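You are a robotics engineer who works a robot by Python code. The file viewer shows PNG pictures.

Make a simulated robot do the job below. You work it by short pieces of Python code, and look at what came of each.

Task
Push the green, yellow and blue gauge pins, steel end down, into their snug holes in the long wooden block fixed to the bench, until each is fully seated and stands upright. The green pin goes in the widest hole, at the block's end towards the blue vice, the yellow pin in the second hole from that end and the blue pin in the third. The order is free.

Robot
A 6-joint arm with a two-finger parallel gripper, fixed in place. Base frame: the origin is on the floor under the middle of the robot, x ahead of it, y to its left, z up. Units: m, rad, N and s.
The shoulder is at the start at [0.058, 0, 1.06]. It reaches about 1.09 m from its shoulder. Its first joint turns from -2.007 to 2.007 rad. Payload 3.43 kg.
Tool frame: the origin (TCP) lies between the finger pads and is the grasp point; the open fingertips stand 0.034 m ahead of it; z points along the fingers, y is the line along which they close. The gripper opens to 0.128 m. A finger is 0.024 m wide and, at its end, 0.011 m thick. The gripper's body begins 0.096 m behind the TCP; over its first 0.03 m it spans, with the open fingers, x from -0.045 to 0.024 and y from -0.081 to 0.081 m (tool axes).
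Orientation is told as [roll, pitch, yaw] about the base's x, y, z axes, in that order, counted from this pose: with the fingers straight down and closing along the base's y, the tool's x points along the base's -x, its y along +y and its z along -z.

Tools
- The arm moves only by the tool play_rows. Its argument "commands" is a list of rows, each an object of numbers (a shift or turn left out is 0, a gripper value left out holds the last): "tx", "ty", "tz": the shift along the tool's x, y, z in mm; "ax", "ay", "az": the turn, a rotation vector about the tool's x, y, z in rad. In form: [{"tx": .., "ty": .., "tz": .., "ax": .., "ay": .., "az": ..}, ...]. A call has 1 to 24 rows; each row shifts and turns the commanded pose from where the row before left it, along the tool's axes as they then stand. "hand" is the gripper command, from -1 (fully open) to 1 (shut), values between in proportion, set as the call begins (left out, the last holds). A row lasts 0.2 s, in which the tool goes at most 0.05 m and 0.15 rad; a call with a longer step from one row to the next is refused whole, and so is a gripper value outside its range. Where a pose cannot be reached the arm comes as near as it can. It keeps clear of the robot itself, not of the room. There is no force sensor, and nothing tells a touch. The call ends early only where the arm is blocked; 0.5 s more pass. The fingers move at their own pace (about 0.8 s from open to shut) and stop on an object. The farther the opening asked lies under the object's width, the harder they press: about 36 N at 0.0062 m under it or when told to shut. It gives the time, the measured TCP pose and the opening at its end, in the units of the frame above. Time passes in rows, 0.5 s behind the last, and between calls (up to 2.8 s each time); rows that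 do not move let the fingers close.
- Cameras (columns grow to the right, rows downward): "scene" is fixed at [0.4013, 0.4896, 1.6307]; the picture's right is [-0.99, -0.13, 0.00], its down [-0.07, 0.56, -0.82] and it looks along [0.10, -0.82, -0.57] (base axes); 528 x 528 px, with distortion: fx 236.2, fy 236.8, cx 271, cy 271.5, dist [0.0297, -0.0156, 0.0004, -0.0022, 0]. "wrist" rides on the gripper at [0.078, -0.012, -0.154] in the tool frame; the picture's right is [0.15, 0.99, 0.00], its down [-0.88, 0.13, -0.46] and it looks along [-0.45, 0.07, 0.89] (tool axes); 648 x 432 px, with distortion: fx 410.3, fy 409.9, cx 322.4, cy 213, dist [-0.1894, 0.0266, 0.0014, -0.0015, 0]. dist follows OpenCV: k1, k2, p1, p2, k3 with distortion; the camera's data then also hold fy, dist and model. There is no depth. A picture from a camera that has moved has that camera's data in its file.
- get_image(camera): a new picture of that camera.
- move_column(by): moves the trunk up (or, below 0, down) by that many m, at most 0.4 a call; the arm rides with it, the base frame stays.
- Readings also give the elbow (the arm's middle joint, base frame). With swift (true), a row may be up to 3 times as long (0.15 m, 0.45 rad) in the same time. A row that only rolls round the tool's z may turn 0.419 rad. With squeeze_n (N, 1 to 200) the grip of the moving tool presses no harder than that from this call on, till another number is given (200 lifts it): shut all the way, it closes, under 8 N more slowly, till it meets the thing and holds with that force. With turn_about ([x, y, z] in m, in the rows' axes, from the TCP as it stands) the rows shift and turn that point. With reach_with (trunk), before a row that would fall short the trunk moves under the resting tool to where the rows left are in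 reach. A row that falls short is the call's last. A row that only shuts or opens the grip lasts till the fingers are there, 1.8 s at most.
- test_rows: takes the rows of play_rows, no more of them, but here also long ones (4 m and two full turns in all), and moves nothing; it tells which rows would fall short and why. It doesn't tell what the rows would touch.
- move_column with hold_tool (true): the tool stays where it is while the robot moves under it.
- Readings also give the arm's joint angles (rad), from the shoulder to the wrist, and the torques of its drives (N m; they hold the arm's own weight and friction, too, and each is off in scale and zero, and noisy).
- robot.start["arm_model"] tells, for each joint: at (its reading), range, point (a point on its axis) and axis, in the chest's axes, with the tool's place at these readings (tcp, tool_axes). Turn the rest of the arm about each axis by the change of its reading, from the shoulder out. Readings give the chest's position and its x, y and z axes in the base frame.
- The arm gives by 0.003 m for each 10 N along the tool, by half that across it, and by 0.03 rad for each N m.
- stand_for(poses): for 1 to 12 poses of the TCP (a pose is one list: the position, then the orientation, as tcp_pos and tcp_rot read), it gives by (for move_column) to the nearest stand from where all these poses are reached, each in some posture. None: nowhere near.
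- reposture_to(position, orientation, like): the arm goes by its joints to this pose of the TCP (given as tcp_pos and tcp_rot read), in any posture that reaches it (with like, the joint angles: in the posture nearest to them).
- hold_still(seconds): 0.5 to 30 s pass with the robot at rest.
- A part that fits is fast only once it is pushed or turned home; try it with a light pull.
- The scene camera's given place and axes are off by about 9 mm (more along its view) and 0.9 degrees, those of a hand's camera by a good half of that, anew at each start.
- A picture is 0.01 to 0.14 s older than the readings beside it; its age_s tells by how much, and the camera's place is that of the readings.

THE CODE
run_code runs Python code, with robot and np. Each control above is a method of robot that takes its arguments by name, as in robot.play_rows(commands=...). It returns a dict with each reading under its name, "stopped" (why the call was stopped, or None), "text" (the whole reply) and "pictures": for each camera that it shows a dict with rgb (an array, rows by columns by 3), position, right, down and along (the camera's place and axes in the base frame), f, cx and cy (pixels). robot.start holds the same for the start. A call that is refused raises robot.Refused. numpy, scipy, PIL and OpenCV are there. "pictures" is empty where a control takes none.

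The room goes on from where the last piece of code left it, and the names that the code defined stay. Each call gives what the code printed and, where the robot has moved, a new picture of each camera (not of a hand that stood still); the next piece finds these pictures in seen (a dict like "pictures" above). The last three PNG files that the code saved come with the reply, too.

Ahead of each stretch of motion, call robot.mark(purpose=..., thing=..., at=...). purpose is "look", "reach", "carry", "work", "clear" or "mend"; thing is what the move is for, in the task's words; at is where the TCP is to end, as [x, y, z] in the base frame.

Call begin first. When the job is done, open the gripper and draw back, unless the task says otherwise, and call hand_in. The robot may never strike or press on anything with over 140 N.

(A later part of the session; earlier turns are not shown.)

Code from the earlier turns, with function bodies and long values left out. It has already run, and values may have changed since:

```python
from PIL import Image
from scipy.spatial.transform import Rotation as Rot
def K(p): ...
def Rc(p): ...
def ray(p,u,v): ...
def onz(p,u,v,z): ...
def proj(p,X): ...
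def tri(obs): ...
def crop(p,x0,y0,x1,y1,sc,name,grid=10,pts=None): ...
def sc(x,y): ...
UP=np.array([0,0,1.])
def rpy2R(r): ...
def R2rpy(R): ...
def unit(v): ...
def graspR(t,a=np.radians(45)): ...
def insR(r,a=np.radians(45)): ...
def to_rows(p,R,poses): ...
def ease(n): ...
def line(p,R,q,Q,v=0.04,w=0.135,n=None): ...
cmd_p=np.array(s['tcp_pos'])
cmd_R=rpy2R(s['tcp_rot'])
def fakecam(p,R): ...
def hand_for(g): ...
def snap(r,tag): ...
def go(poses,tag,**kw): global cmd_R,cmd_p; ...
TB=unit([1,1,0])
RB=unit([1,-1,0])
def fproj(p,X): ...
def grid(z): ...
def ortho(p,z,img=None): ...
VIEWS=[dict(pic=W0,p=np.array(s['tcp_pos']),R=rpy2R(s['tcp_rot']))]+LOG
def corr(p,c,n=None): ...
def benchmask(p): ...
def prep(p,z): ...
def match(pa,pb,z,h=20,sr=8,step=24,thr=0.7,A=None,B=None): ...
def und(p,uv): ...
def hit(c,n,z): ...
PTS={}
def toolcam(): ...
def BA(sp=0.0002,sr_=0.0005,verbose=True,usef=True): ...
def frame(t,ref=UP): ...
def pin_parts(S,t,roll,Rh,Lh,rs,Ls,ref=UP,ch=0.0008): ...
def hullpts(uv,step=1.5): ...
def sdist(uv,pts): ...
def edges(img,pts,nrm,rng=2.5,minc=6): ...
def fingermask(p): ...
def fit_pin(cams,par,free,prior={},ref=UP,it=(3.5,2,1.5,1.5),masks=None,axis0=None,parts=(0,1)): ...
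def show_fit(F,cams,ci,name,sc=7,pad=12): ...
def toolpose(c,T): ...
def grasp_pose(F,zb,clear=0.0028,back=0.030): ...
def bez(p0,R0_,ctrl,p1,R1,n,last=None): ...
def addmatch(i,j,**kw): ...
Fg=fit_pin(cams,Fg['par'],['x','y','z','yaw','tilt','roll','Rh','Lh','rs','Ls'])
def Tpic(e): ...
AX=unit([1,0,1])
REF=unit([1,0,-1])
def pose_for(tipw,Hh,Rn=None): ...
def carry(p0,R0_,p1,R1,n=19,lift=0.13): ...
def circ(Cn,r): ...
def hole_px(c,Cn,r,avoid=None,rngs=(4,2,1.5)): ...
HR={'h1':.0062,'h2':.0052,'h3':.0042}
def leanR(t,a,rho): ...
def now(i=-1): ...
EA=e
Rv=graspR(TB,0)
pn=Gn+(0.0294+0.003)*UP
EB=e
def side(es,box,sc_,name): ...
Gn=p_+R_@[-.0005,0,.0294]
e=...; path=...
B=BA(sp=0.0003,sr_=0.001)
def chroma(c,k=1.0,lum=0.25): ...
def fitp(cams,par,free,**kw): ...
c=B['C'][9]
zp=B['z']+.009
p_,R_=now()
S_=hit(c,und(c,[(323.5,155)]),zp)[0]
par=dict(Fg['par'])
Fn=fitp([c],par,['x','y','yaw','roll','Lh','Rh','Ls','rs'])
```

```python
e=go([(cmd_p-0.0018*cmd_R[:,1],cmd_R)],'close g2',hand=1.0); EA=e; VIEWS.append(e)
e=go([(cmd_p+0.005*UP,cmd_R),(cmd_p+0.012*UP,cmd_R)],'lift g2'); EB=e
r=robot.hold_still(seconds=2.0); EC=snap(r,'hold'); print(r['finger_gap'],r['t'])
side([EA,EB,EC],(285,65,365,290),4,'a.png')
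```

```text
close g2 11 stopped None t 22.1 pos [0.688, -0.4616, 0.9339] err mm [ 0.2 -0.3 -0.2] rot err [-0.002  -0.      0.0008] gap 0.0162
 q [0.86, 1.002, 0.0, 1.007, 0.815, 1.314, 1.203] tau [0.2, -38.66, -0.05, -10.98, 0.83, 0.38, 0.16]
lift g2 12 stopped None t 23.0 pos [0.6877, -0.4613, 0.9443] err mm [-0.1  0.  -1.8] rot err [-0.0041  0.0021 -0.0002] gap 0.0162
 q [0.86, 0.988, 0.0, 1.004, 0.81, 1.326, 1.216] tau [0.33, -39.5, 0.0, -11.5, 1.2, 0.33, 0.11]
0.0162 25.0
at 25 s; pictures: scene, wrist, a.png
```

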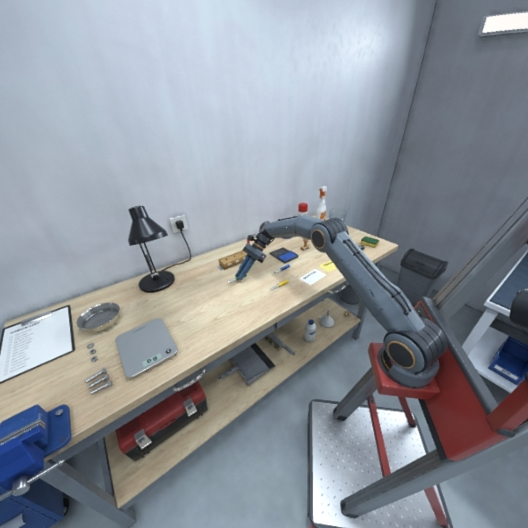

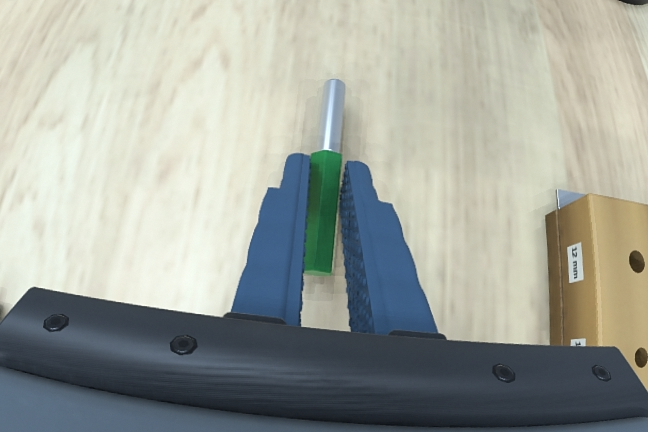

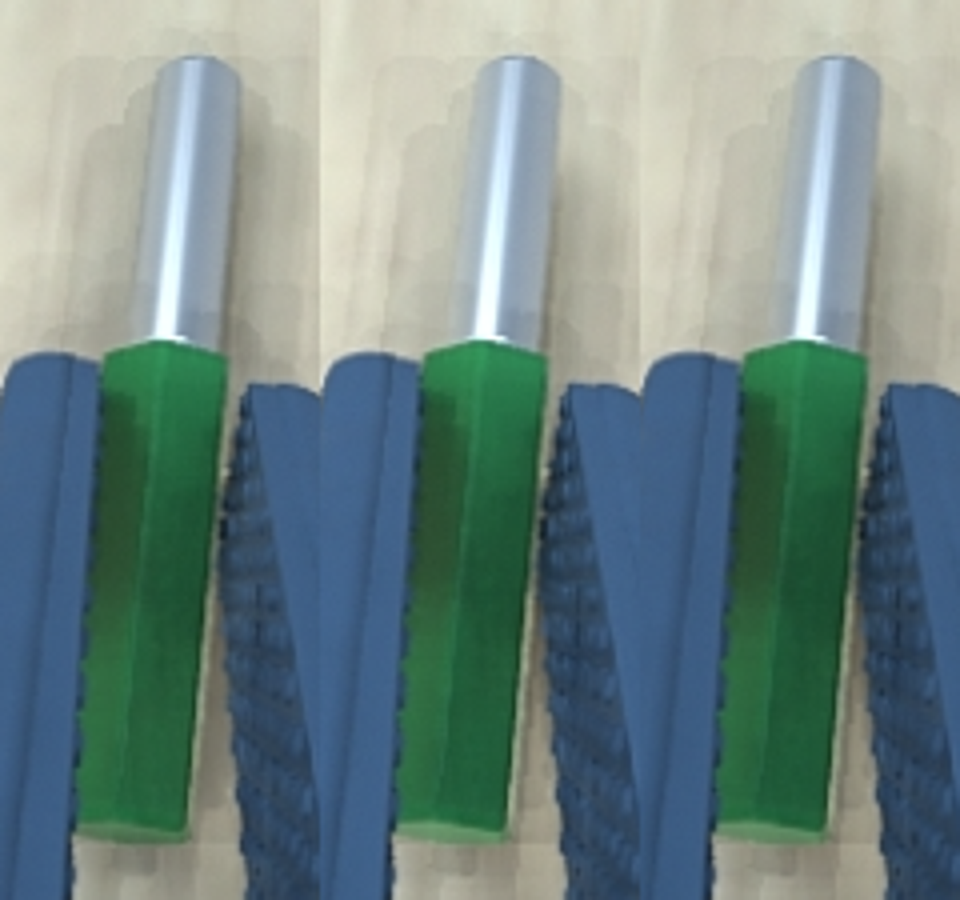

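```python
VIEWS.append(EC); addmatch(9,10); addmatch(9,11); addmatch(2,11)
for k in ('h1','h2'):
    c=corr(EC['pic'],B['c']); uv,r,rms,n=hole_px(c,B['X'][k],HR[k]); PTS[k][11]=uv; print(k,(uv-fproj(c,B['X'][k])).round(2),r,rms)
B=BA(sp=0.0004,sr_=0.001); print(B['X'])
def inhand(eclose_idx,epic,rs,roll=0.0,y0=0,s0=None):
    # pin lies level on the bench at closing: its height and tilt in the tool are known from that view
    p_,R_=now(eclose_idx); n_=R_.T@UP; zp=B['z']+.009
    c=dict(B['C'][eclose_idx]); c['rgb']=epic['pic']['rgb']
    S_=p_+R_@s0; t_=R_@AX
    par=dict(x=S_[0],y=S_[1],z=zp,yaw=np.arctan2(t_[1],t_[0]),tilt=0,roll=roll,Rh=.00887,Lh=.0592,rs=rs,Ls=.045,bias=0)
    F1=fit_pin([c],par,['x','y','yaw','roll','Lh','Ls'],prior={'Ls':(.045,.001),'Lh':(.0595,.001)})
    show_fit(F1,[c],0,'a.png',5)
    F2=fitp([c],F1['par'],['x','y','yaw','rs'],parts=(1,),prior={'yaw':(F1['par']['yaw'],.002)},it=(1.5,1.5))
    show_fit(F2,[c],0,'b.png',5)
    print('tip rgb/chroma in tool',R_.T@(F1['tip']-p_),R_.T@(F2['tip']-p_),'t',R_.T@F1['t'])
    return dict(tip=R_.T@(F2['tip']-p_),t=R_.T@F2['t'],S=R_.T@(F1['S']-p_),rs=rs,F1=F1,F2=F2)
Hg=inhand(10,EC,.006,roll=-0.1,s0=np.array([.0084,-.0005,.043]))
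```

```text
9 10 114 (array([ 2.37, -0.94]), array([0.21, 0.32]))
9 11 116 (array([ 1.05, -1.34]), array([0.29, 0.52]))
2 11 120 (array([ 1.15, -1.3 ]), array([0.22, 0.54]))
h1 [-0.79 -1.67] 0.0061057011059099065 0.12365617330791284
h2 [-0.22 -1.53] 0.0051750224750373 0.4947631178896796
c [ 0.94  1.18  3.91 -1.45  0.88 -1.1 ] sd [0.73 0.55 0.75 0.15 0.24 0.37]
z 0.89932 0.00038 fing [0.0235 0.0011 0.0342] rms 0.19
[[-0.1  -0.86  0.03  0.07 -0.28  0.04]
 [-0.05 -0.71  0.25 -0.18  0.23  0.31]
 [ 0.61 -1.27 -1.74  0.11  0.19 -0.74]
 [ 0.93  0.04  0.81  0.09  0.47  0.03]
 [ 0.92  0.09  0.74  0.14  0.42 -0.03]
 [-0.77 -0.22 -0.02  0.06 -0.31 -0.16]
 [-0.26  0.71 -1.21  0.24  0.46  0.02]
 [ 0.09  0.32  0.19  0.1   0.17  0.87]
 [-0.88 -0.19  0.42 -0.11 -0.47 -0.03]
 [ 0.46  0.25 -0.85 -0.76  0.34  0.42]
 [-1.14 -0.26 -0.14 -0.3  -1.24 -0.04]
 [ 0.22  1.78  0.85  0.35 -0.5  -0.73]]
{'h1': array([ 0.80327241, -0.582813  ,  0.94124497]), 'h2': array([ 0.76788935, -0.6182186 ,  0.94122206]), 'h3': array([ 0.73224487, -0.65332484,  0.94153038])}
{'x': (0.71386, 0.00027), 'y': (-0.43557, 0.00026), 'yaw': (0.78387, 0.00117), 'roll': (-0.10895, 0.0169), 'Lh': (0.05937, 0.00038), 'Ls': (0.04528, 0.00038)} rms px 0.37
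{'x': (0.71407, 7e-05), 'y': (-0.43564, 7e-05), 'yaw': (0.78671, 0.002), 'rs': (0.00589, 3e-05)} rms px 0.3
tip rgb/chroma in tool [ 0.04080528 -0.00021511  0.07524358] [ 0.04087244 -0.0001484   0.07531061] t [7.08606823e-01 3.05961192e-04 7.05603485e-01]
at 25 s; pictures: a.png, b.png
```

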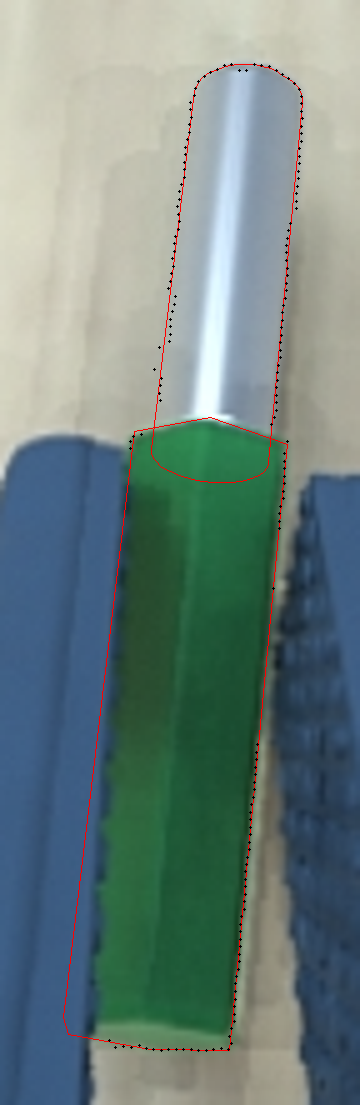

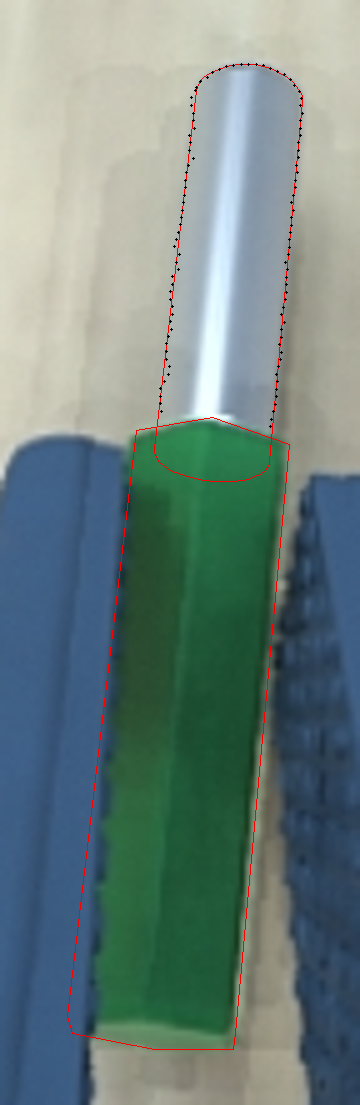

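```python
H1=B['X']['h1'].copy()
def carry2(p0,R0_,p1,R1,Hh,n=18,rise=0.06,arc=0.035):
    rv=Rot.from_matrix(R0_.T@R1).as_rotvec(); g=ease(n)
    t0=p0+R0_@Hh['tip']; t1=p1+R1@Hh['tip']
    w=np.ones(n); w[:2]=[.7,.9]; w[-3:]=[.85,.65,.35]
    P=bez(t0,R0_,[t0+rise*UP,t1+arc*UP],t1,R1,n,last=np.cumsum(w)/w.sum())
    out=[]
    for i in range(n):
        R=R0_@Rot.from_rotvec(rv*g[i]).as_matrix(); out.append((P[i][0]-R@Hh['tip'],R))
    return out
pA,RA=pose_for(H1+0.014*UP,Hg)
path=carry2(cmd_p,cmd_R,pA,RA,Hg); rows=to_rows(cmd_p,cmd_R,path)
for (q,Q),r in zip(path,rows):
    tp=q+Q@Hg['tip']; print(q.round(3),'tip',tp.round(3),'r',(tp@RB).round(3),round(np.linalg.norm([r['ax'],r['ay'],r['az']]),3),round(np.linalg.norm([r['tx'],r['ty'],r['tz']]),1))
tr=robot.test_rows(commands=rows)['text']; print(tr)
if 'every row' in tr:
    robot.mark(purpose='carry',thing='green gauge pin',at=pA.tolist())
    e=go(path,'over h1'); VIEWS.append(e)
    crop(e['pic'],280,30,390,190,6,'b.png')
```

```text
[ 0.69  -0.463  0.958] tip [ 0.746 -0.405  0.931] r 0.814 0.057 12.2
[ 0.696 -0.47   0.973] tip [ 0.748 -0.41   0.941] r 0.819 0.107 17.6
[ 0.703 -0.479  0.988] tip [ 0.751 -0.42   0.95 ] r 0.828 0.126 19.1
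[ 0.711 -0.489  1.001] tip [ 0.754 -0.43   0.957] r 0.838 0.126 18.0
[ 0.719 -0.499  1.013] tip [ 0.758 -0.442  0.962] r 0.849 0.126 16.8
[ 0.726 -0.508  1.022] tip [ 0.762 -0.454  0.966] r 0.86 0.126 15.6
[ 0.734 -0.517  1.031] tip [ 0.766 -0.466  0.97 ] r 0.871 0.126 14.4
[ 0.742 -0.525  1.039] tip [ 0.77  -0.479  0.972] r 0.883 0.126 13.2
[ 0.749 -0.532  1.045] tip [ 0.774 -0.491  0.974] r 0.894 0.126 12.0
[ 0.756 -0.539  1.05 ] tip [ 0.778 -0.504  0.975] r 0.906 0.126 10.9
[ 0.762 -0.545  1.054] tip [ 0.782 -0.516  0.976] r 0.918 0.126 9.7
[ 0.768 -0.551  1.057] tip [ 0.786 -0.529  0.976] r 0.93 0.126 8.7
[ 0.773 -0.556  1.058] tip [ 0.79  -0.541  0.975] r 0.942 0.126 7.7
[ 0.778 -0.561  1.057] tip [ 0.794 -0.554  0.973] r 0.953 0.126 7.0
[ 0.782 -0.566  1.054] tip [ 0.798 -0.566  0.97 ] r 0.965 0.126 6.9
[ 0.785 -0.568  1.05 ] tip [ 0.801 -0.576  0.966] r 0.974 0.126 6.2
[ 0.786 -0.568  1.043] tip [ 0.803 -0.582  0.96 ] r 0.979 0.107 7.1
[ 0.786 -0.566  1.037] tip [ 0.803 -0.583  0.955] r 0.98 0.057 5.6
every row is in reach
over h1 14 stopped None t 29.0 pos [0.786, -0.5635, 1.0366] err mm [ 0.1  2.  -0.7] rot err [-0.0006 -0.     -0.0025] gap 0.0162
 q [0.63, 0.822, 0.0, 1.089, -0.251, 0.459, 0.339] tau [0.1, -38.05, -0.04, -12.01, -0.09, -1.24, 0.12]
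at 29 s; pictures: scene, wrist, b.png
```

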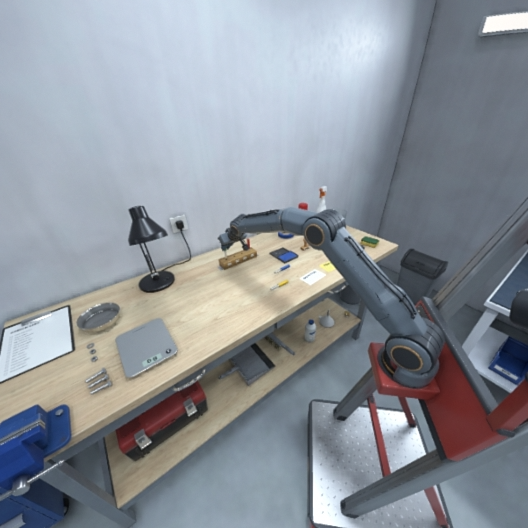

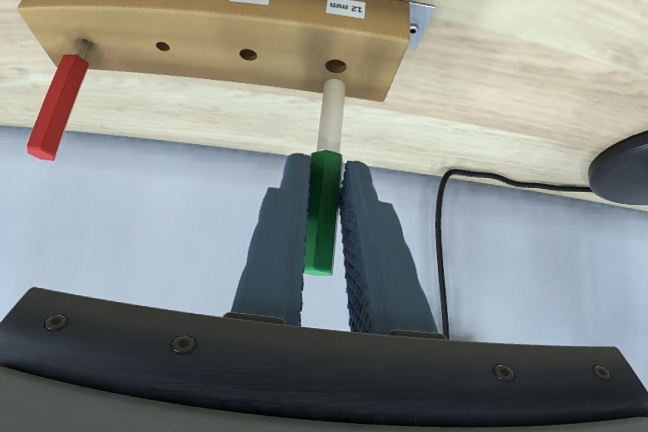

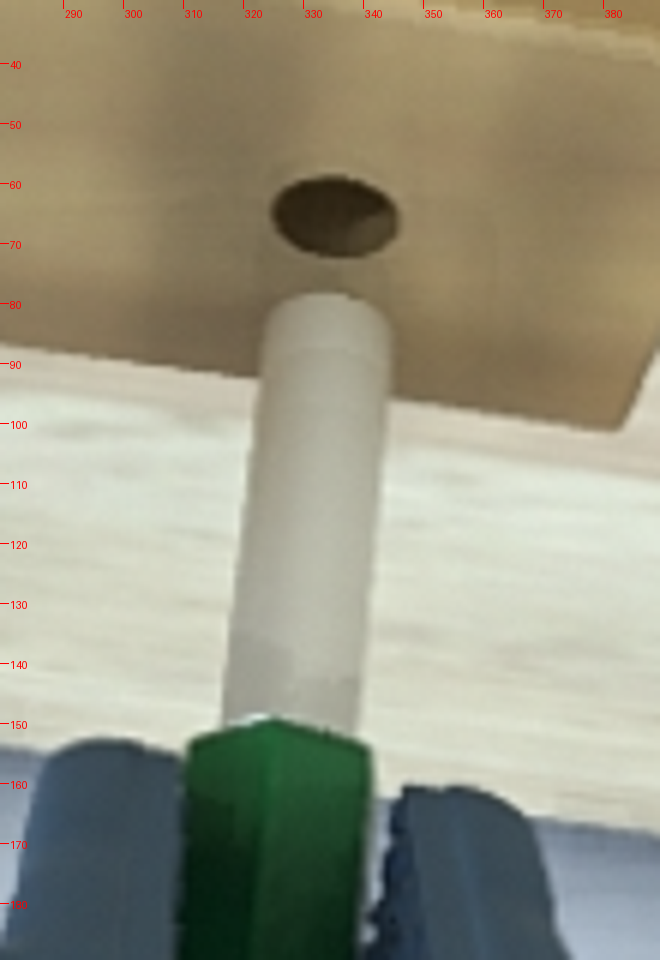

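```python
def add_holes(i,keys,avoid=None):
    c=corr(VIEWS[i]['pic'],B['c'])
    for k in keys:
        uv,r,rms,n=hole_px(c,B['X'][k],HR[k],avoid=avoid); PTS[k][i]=uv; print(k,(uv-fproj(c,B['X'][k])).round(2),round(r*1000,2),round(rms,2),n)
def recheck(Hh,e,name='a.png',it=(2,1.5,1.5),cut=None):
    # refit the steel's outline in the tool frame; depth along the line of sight kept from the grasp
    c=Tpic(e); S=Hh['tip']-.045*Hh['t']; t0,u,v=frame(AX,REF)
    par=dict(x=S[0],y=S[1],z=S[2],yaw=(Hh['t']@v)/(Hh['t']@t0),tilt=(Hh['t']@u)/(Hh['t']@t0),roll=Hh['F1']['par']['roll'],Rh=.00887,Lh=.0592,rs=Hh['rs'],Ls=.045,bias=0)
    m=fingermask(c)
    if cut is not None: m=m|cut
    F=fit_pin([c],par,['x','y','yaw','rs'],ref=REF,axis0=AX,parts=(1,),it=it,masks=[m]); show_fit(F,[c],0,name,5)
    print('tip shift mm',((F['tip']-Hh['tip'])*1000).round(2),'t',F['t'].round(4)); return F
def status(Hh,k,i=-1):
    p_,R_=now(i); tp=p_+R_@Hh['tip']; d=tp-B['X'][k]; t=R_@Hh['t']
    print('tip - hole: along block %.2f  outward %.2f  up %.2f mm'%(d@TB*1000,d@RB*1000,d[2]*1000),' lean mrad: %.1f %.1f'%(t@TB*1000,t@RB*1000))
    return d,t
i=len(VIEWS)-1
add_holes(i,['h1','h2','h3']); addmatch(5,i); addmatch(6,i,h=16,step=16); addmatch(2,i,h=16,step=16)
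B=BA(sp=0.0005,sr_=0.001,verbose=False); print(B['X'],B['z'],B['c'])
F=recheck(Hg,e); status(Hg,'h1'); status(dict(Hg,tip=F['tip'],t=F['t']),'h1')
side([EC,e],(285,65,365,290),4,'b.png')
```

```text
h1 [0.37 0.48] 6.08 0.12 79
h2 [0.42 0.43] 5.02 0.11 65
h3 [0.45 0.31] 4.04 0.11 51
5 12 42 (array([1.02, 0.76]), array([0.23, 0.14]))
6 12 106 (array([0.96, 0.75]), array([0.27, 0.17]))
2 12 101 (array([1. , 0.7]), array([0.26, 0.18]))
{'h1': array([ 0.80326931, -0.58272416,  0.94135892]), 'h2': array([ 0.76799608, -0.61818547,  0.9412373 ]), 'h3': array([ 0.73241845, -0.65334773,  0.94146199])} 0.8993223816741988 [ 0.00084506  0.00139407  0.00382665 -0.00143427  0.0008027  -0.00110757]
{'x': (0.00892, 7e-05), 'y': (-2e-05, 6e-05), 'yaw': (-0.00328, 0.00216), 'rs': (0.00598, 3e-05)} rms px 0.2
tip shift mm [-0.06 -0.01 -0.  ] t [ 0.7086 -0.0033  0.7056]
tip - hole: along block 0.46  outward -0.44  up 12.85 mm  lean mrad: 0.1 0.2
tip - hole: along block 0.44  outward -0.39  up 12.90 mm  lean mrad: -0.6 0.2
at 29 s; pictures: a.png, b.png
```

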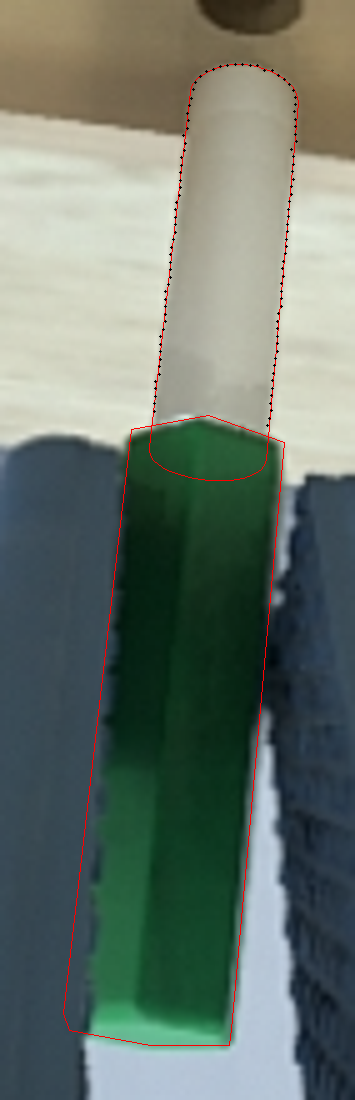

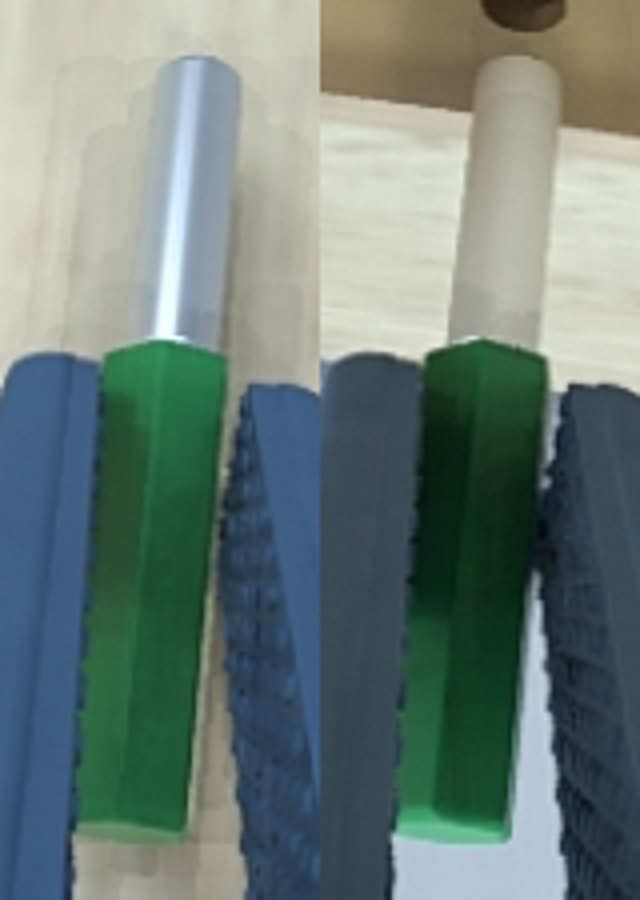

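```python
Hg.update(tip=F['tip'],t=unit(Hg['t']+F['t']))
d,t=status(Hg,'h1')
tgt=cmd_p-d+0.002*UP
robot.mark(purpose='work',thing='green gauge pin',at=(tgt-0.032*UP).tolist())
e=go([(cmd_p+(tgt-cmd_p)*.65,cmd_R),(tgt,cmd_R)],'mouth h1'); VIEWS.append(e)
i=len(VIEWS)-1
add_holes(i,['h2','h3']); addmatch(i-1,i); addmatch(5,i)
B=BA(sp=0.0005,sr_=0.001,verbose=False); status(Hg,'h1')
c=B['C'][-1]
crop(c,310,55,360,105,16,'b.png',pts=fproj(c,circ(B['X']['h1'],.0061))[::4])
```

```text
tip - hole: along block 0.44  outward -0.39  up 12.90 mm  lean mrad: -0.2 0.2
mouth h1 15 stopped None t 29.7 pos [0.7861, -0.5666, 1.0253] err mm [ 0.2 -0.5 -1.1] rot err [-0.0006 -0.     -0.0005] gap 0.0162
 q [0.632, 0.834, 0.0, 1.096, -0.257, 0.44, 0.346] tau [0.14, -39.33, 0.15, -12.31, -0.18, -1.23, 0.15]
h2 [-2.34 -0.18] 5.1 0.13 67
h3 [-1.97 -0.1 ] 4.03 0.13 52
12 13 46 (array([-1.83,  0.22]), array([0.19, 0.03]))
5 13 41 (array([-1.85,  0.22]), array([0.24, 0.03]))
tip - hole: along block -0.30  outward 1.17  up 1.56 mm  lean mrad: -0.3 1.3
at 30 s; pictures: scene, wrist, b.png
```

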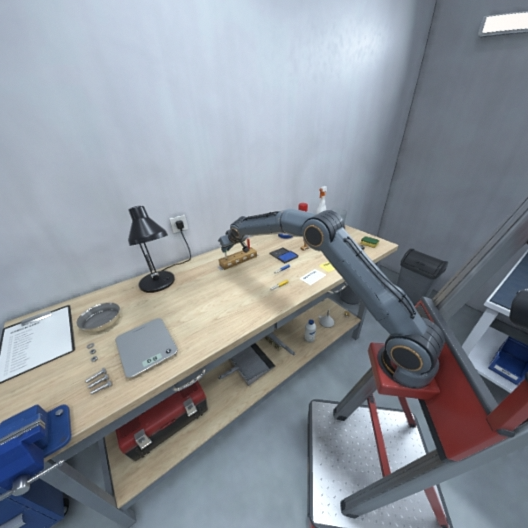

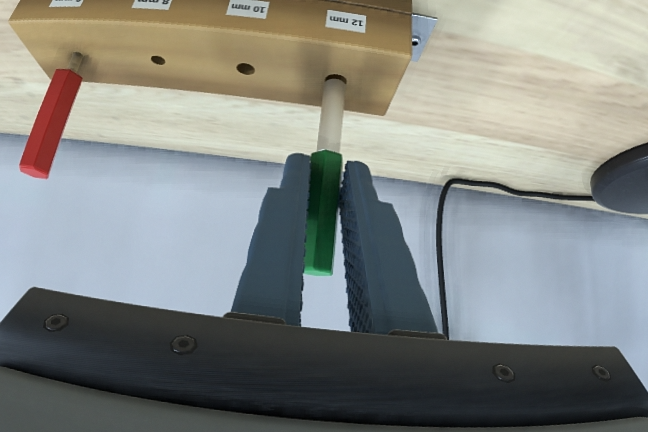

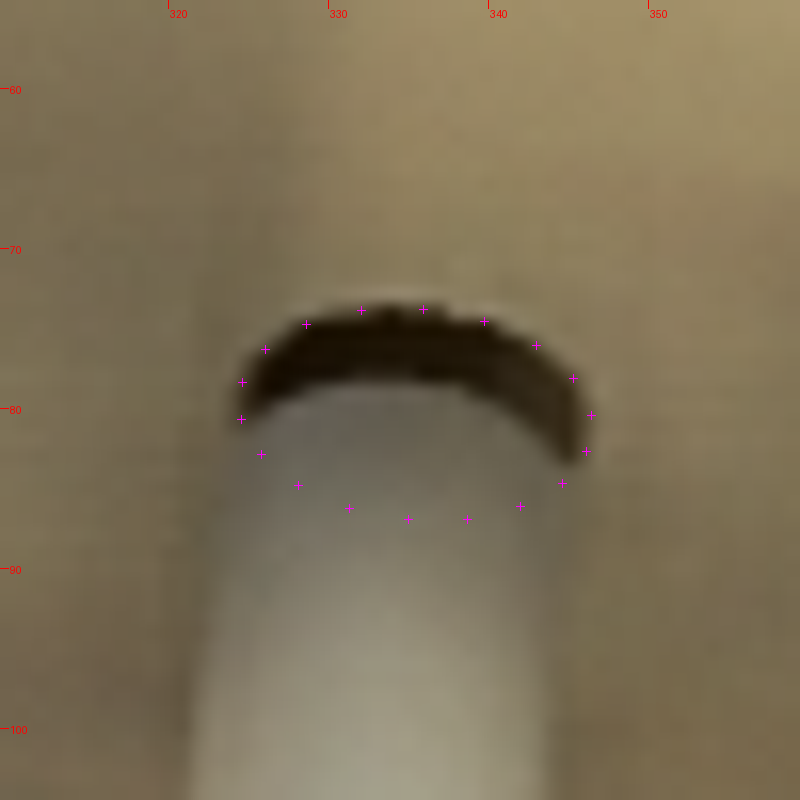

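```python
d,t=status(Hg,'h1'); lat=d.copy(); lat[2]=0
p1=cmd_p-lat
e=go([(p1,cmd_R),(p1-0.0012*UP,cmd_R),(p1-0.0036*UP,cmd_R)],'enter h1'); VIEWS.append(e)
def after(Hh,k,others,ref,name='b.png'):
    global B
    i=len(VIEWS)-1
    add_holes(i,others); addmatch(i-1,i); 
    if ref!=i-1: addmatch(ref,i)
    B=BA(sp=0.0005,sr_=0.001,verbose=False); r=status(Hh,k)
    c=B['C'][-1]; u,v=fproj(c,B['X'][k]).round().astype(int)
    crop(c,u-25,v-20,u+25,v+30,16,name,pts=fproj(c,circ(B['X'][k],HR[k]-.0001))[::6]); return r
after(Hg,'h1',['h2','h3'],12)
side([EC,e],(285,65,365,290),4,'a.png')
```

```text
tip - hole: along block -0.30  outward 1.17  up 1.56 mm  lean mrad: -0.3 1.3
enter h1 16 stopped None t 30.7 pos [0.7847, -0.564, 1.0236] err mm [-0.5  1.1  0.8] rot err [-0.002  -0.0015 -0.0025] gap 0.0162
 q [0.63, 0.831, 0.0, 1.11, -0.264, 0.429, 0.354] tau [-0.02, -34.26, 0.01, -10.44, -0.13, -0.6, 0.13]
h2 [0.75 1.19] 5.04 0.11 66
h3 [1.01 1.15] 4.01 0.14 51
13 14 47 (array([1.49, 1.53]), array([0.23, 0.17]))
12 14 46 (array([1.41, 1.53]), array([0.24, 0.16]))
tip - hole: along block 0.80  outward -0.78  up 0.38 mm  lean mrad: 0.4 3.3
at 31 s; pictures: scene, wrist, b.png, a.png
```

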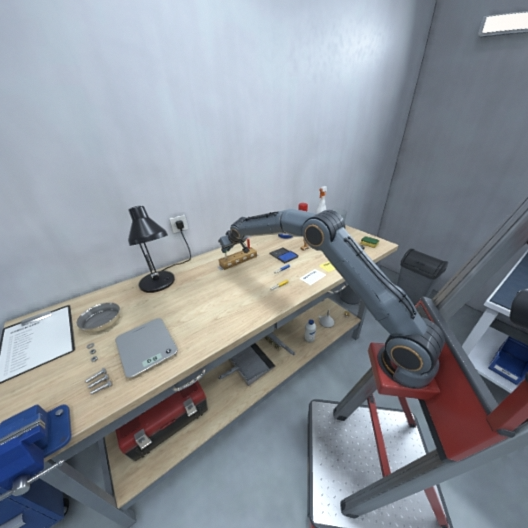

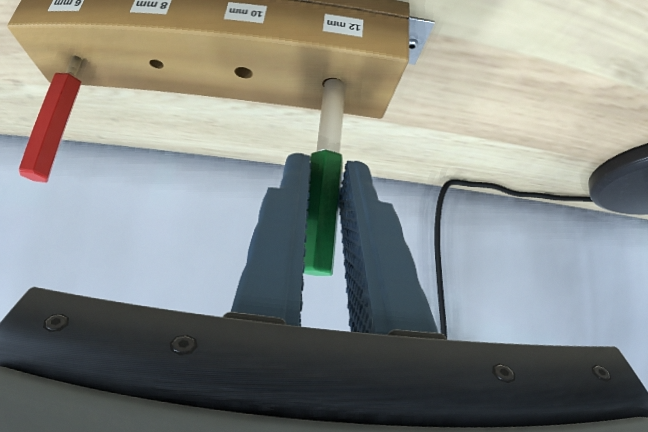

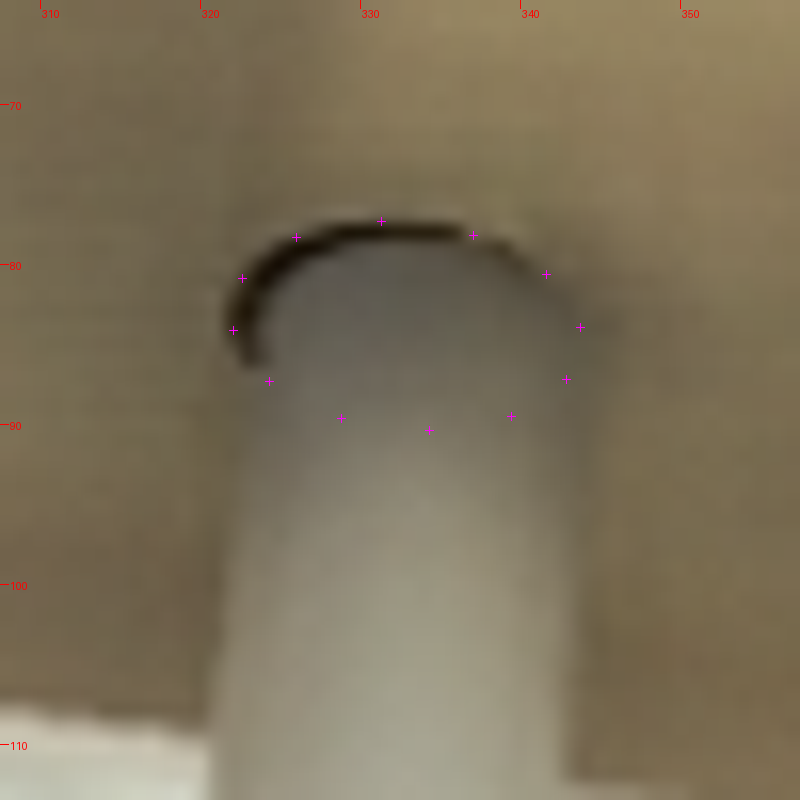

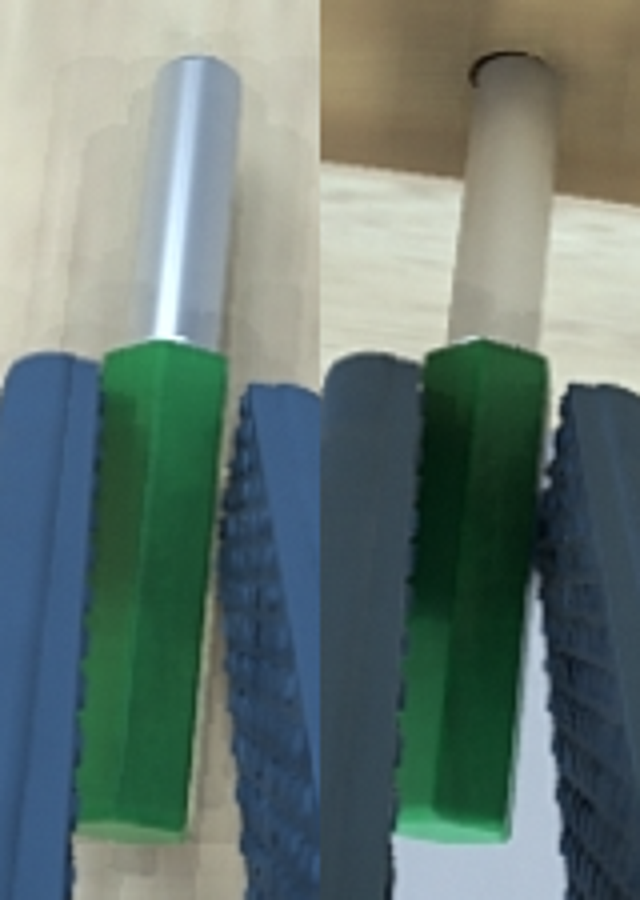

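```python
p1=cmd_p+0.0007*UP-0.0005*TB+0.0001*RB; p2=p1-0.0005*TB+0.0001*RB
e=go([(p1,cmd_R),(p2,cmd_R)],'slide h1'); VIEWS.append(e)
after(Hg,'h1',['h2','h3'],12)
```

```text
slide h1 17 stopped None t 31.5 pos [0.7854, -0.566, 1.0227] err mm [ 0.7 -0.1 -0.8] rot err [ 0.0004 -0.001  -0.0011] gap 0.0162
 q [0.632, 0.833, 0.0, 1.108, -0.258, 0.431, 0.347] tau [0.15, -38.16, -0.09, -12.58, -0.3, -1.01, 0.12]
h2 [-0.56 -0.53] 5.06 0.1 67
h3 [-0.39 -0.52] 4.02 0.1 51
14 15 49 (array([-1.55, -0.6 ]), array([0.35, 0.26]))
12 15 46 (array([-1.56, -0.6 ]), array([0.44, 0.25]))
tip - hole: along block -0.30  outward -0.54  up -1.53 mm  lean mrad: 0.3 1.0
at 32 s; pictures: scene, wrist, b.png
```

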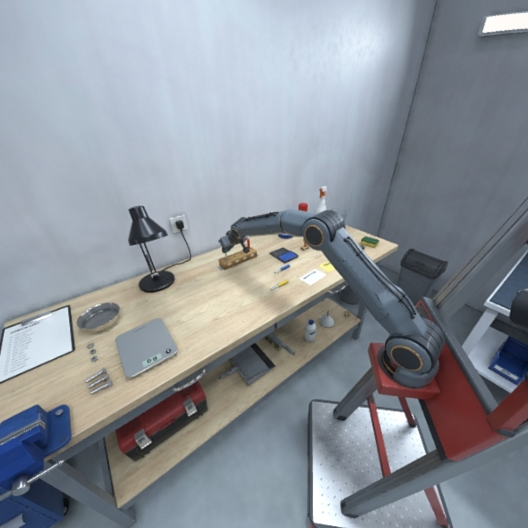

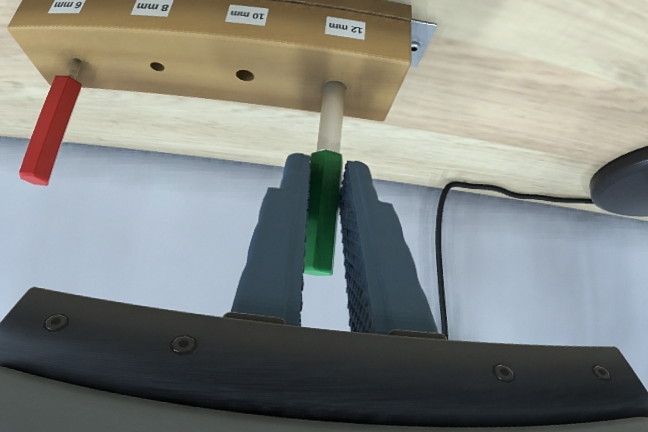

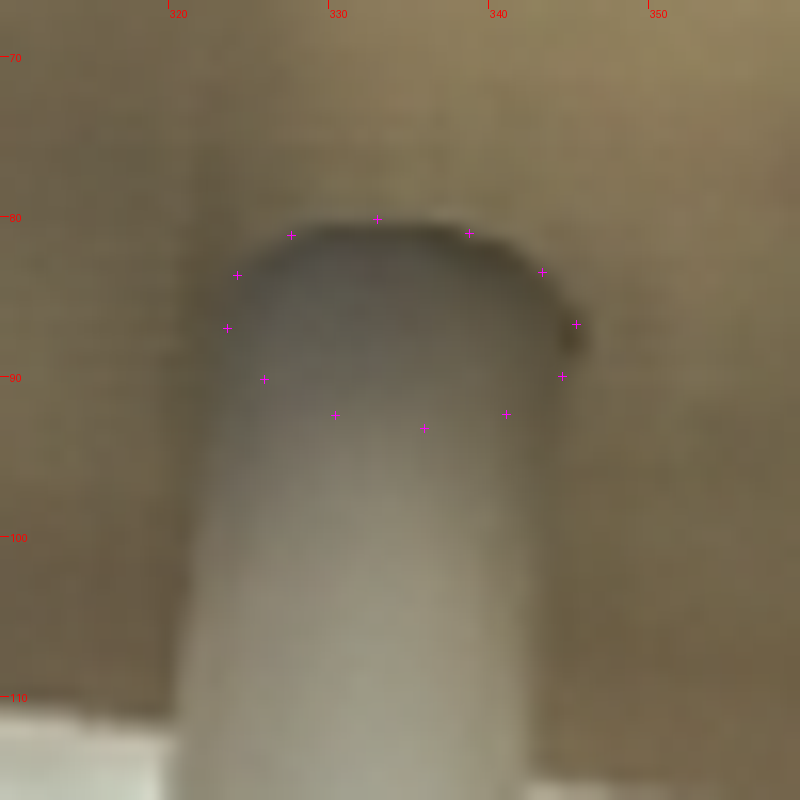

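```python
p0=cmd_p+0.00015*TB+0.0002*RB
e=go([(p0-z_*UP,cmd_R) for z_ in (.002,.006,.011,.016,.021,.025)],'push h1'); VIEWS.append(e)
after(Hg,'h1',['h2','h3'],12)
side([EC,e],(285,65,365,290),4,'a.png')
```

```text
push h1 18 stopped None t 33.1 pos [0.7849, -0.5654, 0.9974] err mm [-0.   0.5 -1.1] rot err [ 0.0023 -0.0001  0.0006] gap 0.0162
 q [0.632, 0.855, 0.0, 1.126, -0.288, 0.393, 0.379] tau [0.44, -38.41, -0.07, -12.59, -0.05, -1.07, 0.07]
h2 [-0.74  0.8 ] 5.05 0.11 67
h3 [-0.73  0.85] 4.04 0.09 52
15 16 46 (array([0.16, 0.93]), array([0.23, 0.09]))
12 16 43 (array([0.2 , 0.95]), array([0.22, 0.05]))
tip - hole: along block -0.31  outward -0.18  up -26.11 mm  lean mrad: -0.6 -0.6
at 33 s; pictures: scene, wrist, b.png, a.png
```

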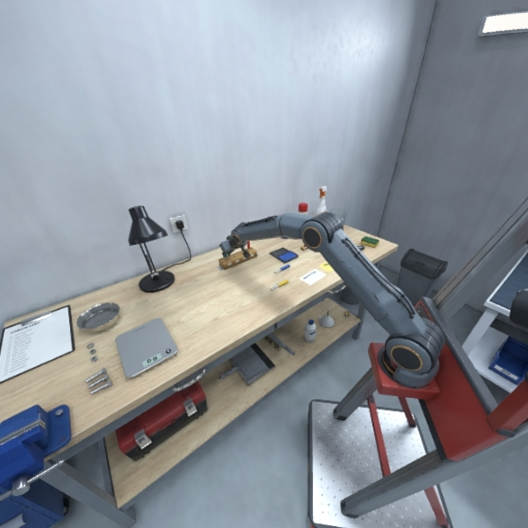

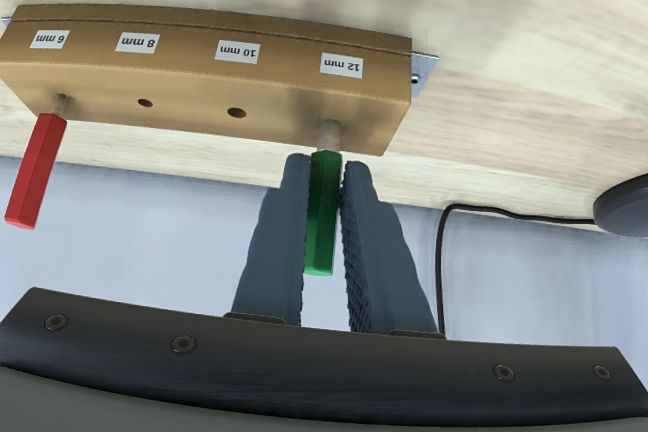

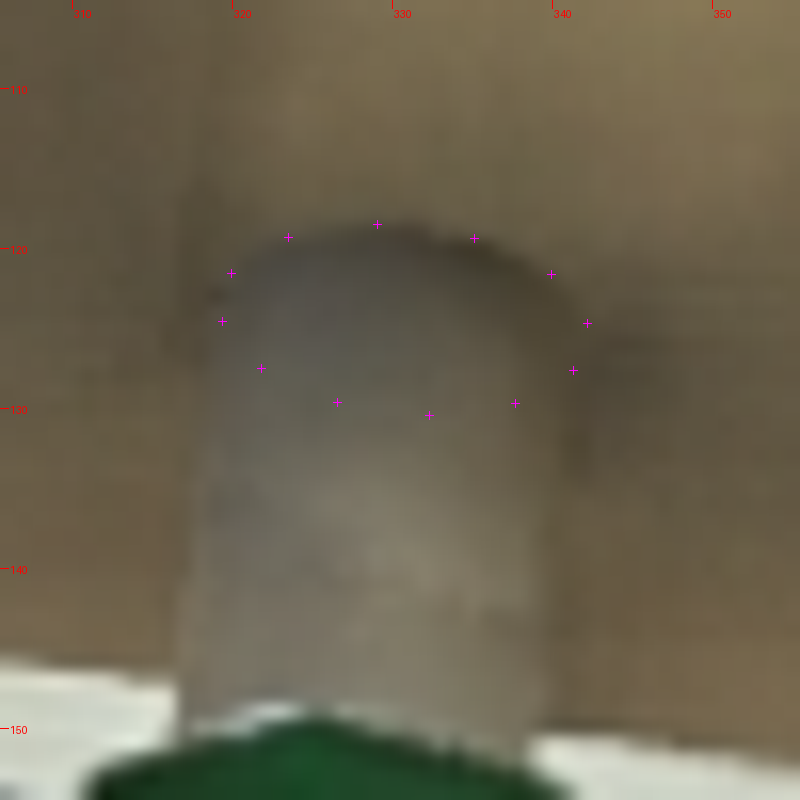

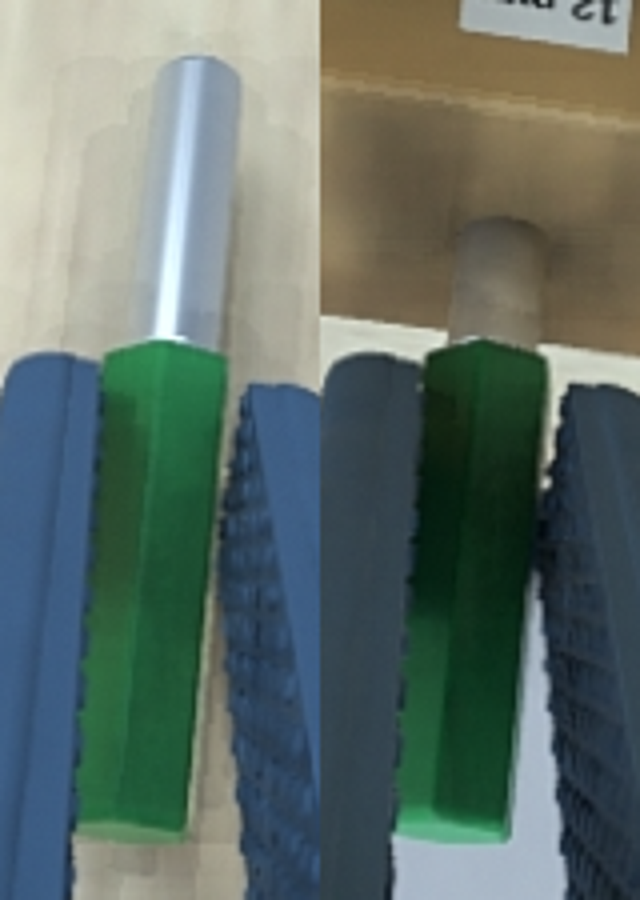

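```python
p0=cmd_p.copy()
e=go([(p0-z_*UP,cmd_R) for z_ in (.003,.006,.0085)],'seat h1'); VIEWS.append(e)
after(Hg,'h1',['h2','h3'],12)
side([EC,e],(285,65,365,290),4,'a.png')
```

```text
seat h1 19 stopped None t 34.0 pos [0.7846, -0.5652, 0.9932] err mm [-0.3  0.7  3.2] rot err [-0.0061 -0.0045 -0.0012] gap 0.0162
 q [0.632, 0.857, 0.0, 1.134, -0.302, 0.377, 0.393] tau [0.05, -31.24, 0.03, -7.95, 0.06, -0.24, 0.14]
h2 [ 1.05 -0.22] 5.08 0.11 67
h3 [ 1.03 -0.18] 4.06 0.11 52
16 17 51 (array([ 0.64, -0.97]), array([0.17, 0.14]))
12 17 43 (array([ 0.69, -0.96]), array([0.2 , 0.14]))
tip - hole: along block -0.24  outward -0.02  up -29.79 mm  lean mrad: -0.8 5.8
at 34 s; pictures: scene, wrist, b.png, a.png
```

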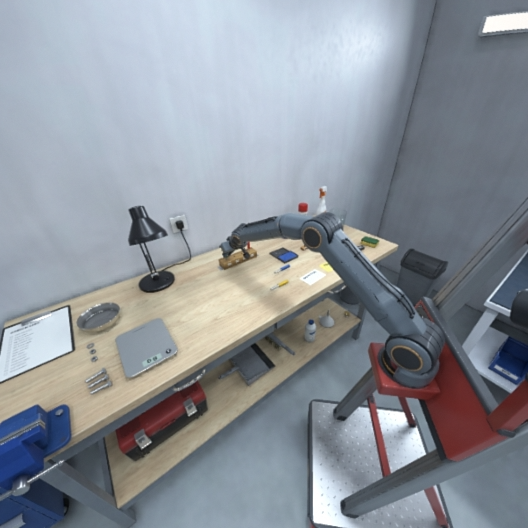

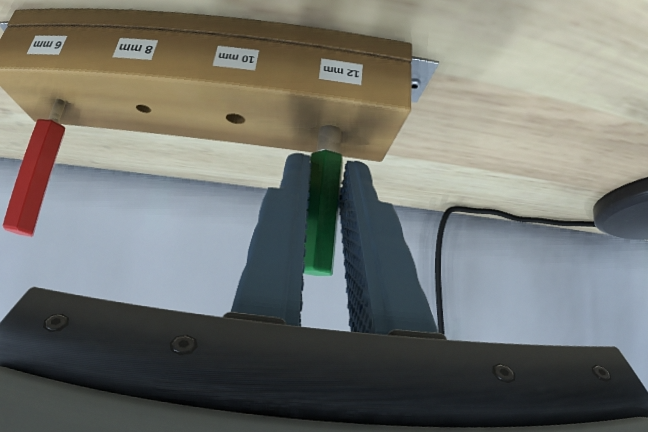

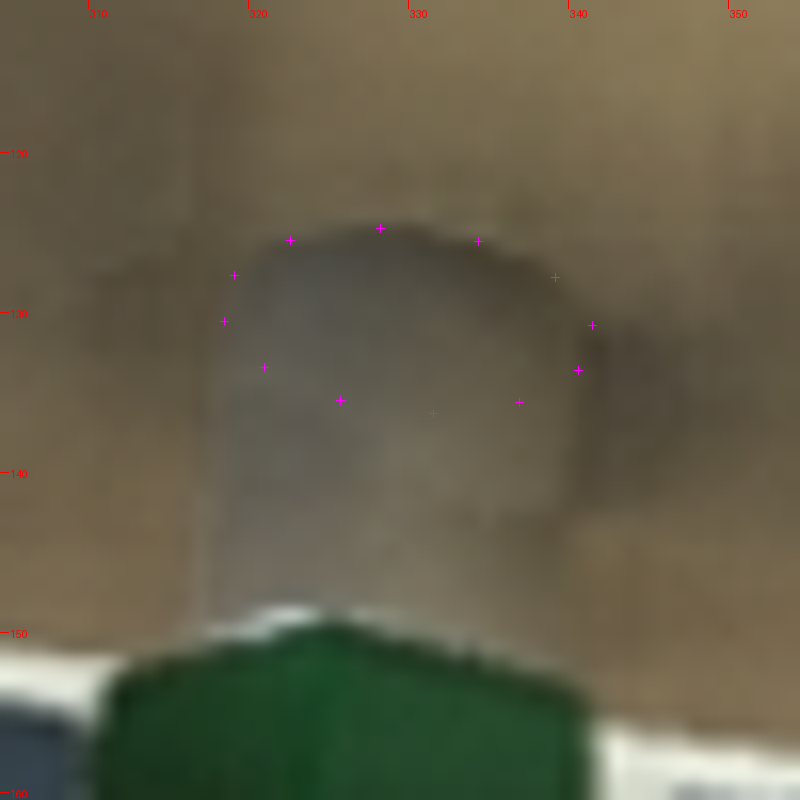

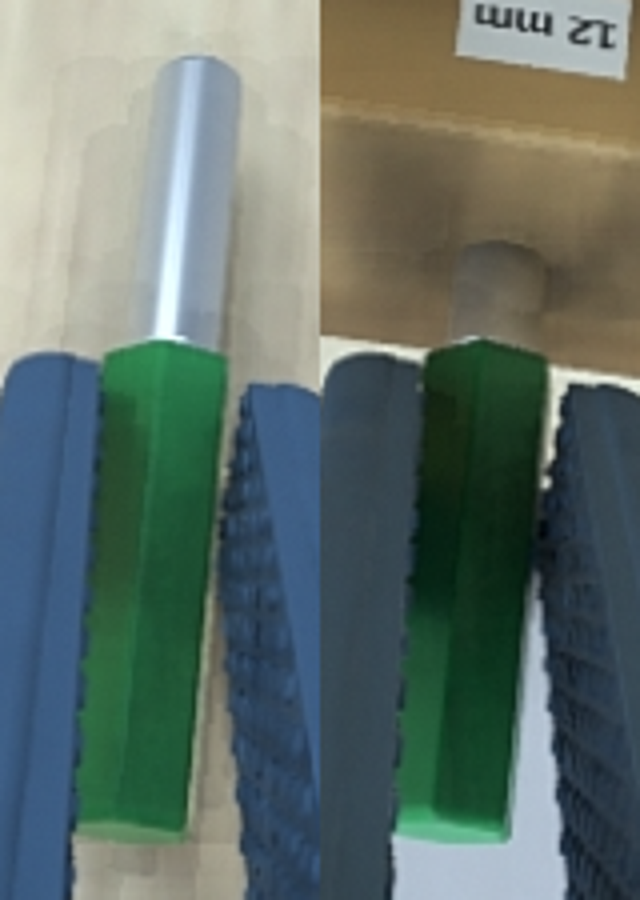

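```python
zp=B['z']+.009
c=B['C'][1]; S_=hit(c,und(c,[(375,163)]),zp)[0]; print(S_)
par=dict(x=S_[0],y=S_[1],z=zp,yaw=np.pi/4,tilt=0,roll=0,Rh=.00887,Lh=.0592,rs=.005,Ls=.045,bias=0)
Fy=fit_pin([B['C'][1],B['C'][3]],par,['x','y','z','yaw','roll','Rh','Lh','rs','Ls'])
show_fit(Fy,[B['C'][1],B['C'][3]],0,'a.png',7)
crop(B['C'][1],350,290,410,345,12,'b.png')
gp,Rg=grasp_pose(Fy,B['z'],clear=0.0026,back=0.022); print(gp)
def retreat_path(p0,R0_,p1,R1,n=19):
    rv=Rot.from_matrix(R0_.T@R1).as_rotvec()
    w=np.ones(n); w[:2]=[0,.55]; w[-4:]=[.9,.55,.15,0]; g=np.cumsum(w)/w.sum()
    w=np.ones(n); w[:2]=[.55,.9]; w[-4:]=[.9,.7,.45,.2]
    P=bez(p0,R0_,[p0-0.09*RB+0.05*UP,p1+0.11*UP],p1,R1,n,last=np.cumsum(w)/w.sum())
    return [(P[i][0],R0_@Rot.from_rotvec(rv*g[i]).as_matrix()) for i in range(n)]
p0=cmd_p+0.004*UP
path=retreat_path(p0,cmd_R,gp,Rg,n=19); rows=to_rows(p0,cmd_R,path)
for (q,Q),r in zip(path,rows):
    cs=np.array([q+Q@[sx*.012,sy*.03,.034] for sx in(-1,1) for sy in (-1,1)]); print(q.round(3),'tips rmax',(cs@RB).max().round(3),'zmin',cs[:,2].min().round(3),'cam',(q+Q@B['T']['position']).round(3),round(np.linalg.norm([r['ax'],r['ay'],r['az']]),3),round(np.linalg.norm([r['tx'],r['ty'],r['tz']]),1))
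print(robot.test_rows(commands=rows)['text'])
```

```text
[ 0.49655908 -0.41605334  0.90847604]
{'x': (0.49663, 0.00045), 'y': (-0.41818, 0.00044), 'z': (0.90906, 0.0001), 'yaw': (0.78665, 0.00104), 'roll': (0.07531, 0.06897), 'Rh': (0.00889, 0.00018), 'Lh': (0.05941, 0.00067), 'rs': (0.005, 2e-05), 'Ls': (0.04473, 0.00064)} rms px 0.39
[ 0.47010372 -0.44477134  0.93460604]
[ 0.776 -0.558  1.   ] tips rmax 0.976 zmin 0.967 cam [ 0.651 -0.451  1.055] 0.0 12.7
[ 0.761 -0.547  1.007] tips rmax 0.958 zmin 0.973 cam [ 0.64  -0.438  1.069] 0.076 20.8
[ 0.742 -0.536  1.014] tips rmax 0.938 zmin 0.977 cam [ 0.63  -0.426  1.088] 0.138 23.1
[ 0.721 -0.526  1.019] tips rmax 0.917 zmin 0.979 cam [ 0.618 -0.416  1.106] 0.138 23.2
[ 0.7   -0.517  1.023] tips rmax 0.896 zmin 0.981 cam [ 0.606 -0.409  1.121] 0.138 23.2
[ 0.679 -0.508  1.025] tips rmax 0.875 zmin 0.982 cam [ 0.593 -0.405  1.136] 0.138 23.2
[ 0.657 -0.5    1.026] tips rmax 0.855 zmin 0.983 cam [ 0.579 -0.404  1.148] 0.138 23.2
[ 0.636 -0.492  1.026] tips rmax 0.834 zmin 0.983 cam [ 0.565 -0.405  1.159] 0.138 23.2
[ 0.614 -0.485  1.025] tips rmax 0.813 zmin 0.983 cam [ 0.55  -0.407  1.167] 0.138 23.2
[ 0.592 -0.478  1.023] tips rmax 0.792 zmin 0.98 cam [ 0.533 -0.412  1.173] 0.138 23.2
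[ 0.57  -0.471  1.019] tips rmax 0.772 zmin 0.976 cam [ 0.516 -0.418  1.176] 0.138 23.2
[ 0.548 -0.465  1.014] tips rmax 0.751 zmin 0.971 cam [ 0.498 -0.426  1.175] 0.138 23.2
[ 0.527 -0.459  1.006] tips rmax 0.732 zmin 0.964 cam [ 0.48  -0.435  1.171] 0.138 23.1
[ 0.507 -0.454  0.995] tips rmax 0.713 zmin 0.955 cam [ 0.461 -0.445  1.163] 0.138 23.1
[ 0.49  -0.449  0.981] tips rmax 0.696 zmin 0.944 cam [ 0.444 -0.455  1.149] 0.138 23.1
[ 0.477 -0.446  0.965] tips rmax 0.684 zmin 0.93 cam [ 0.431 -0.466  1.131] 0.124 20.8
[ 0.472 -0.445  0.95 ] tips rmax 0.679 zmin 0.916 cam [ 0.424 -0.473  1.114] 0.076 16.2
[ 0.47  -0.445  0.939] tips rmax 0.677 zmin 0.907 cam [ 0.422 -0.475  1.103] 0.021 10.4
[ 0.47  -0.445  0.935] tips rmax 0.677 zmin 0.902 cam [ 0.422 -0.475  1.099] 0.0 4.6
every row is in reach
at 34 s; pictures: scene, wrist, a.png, b.png
```

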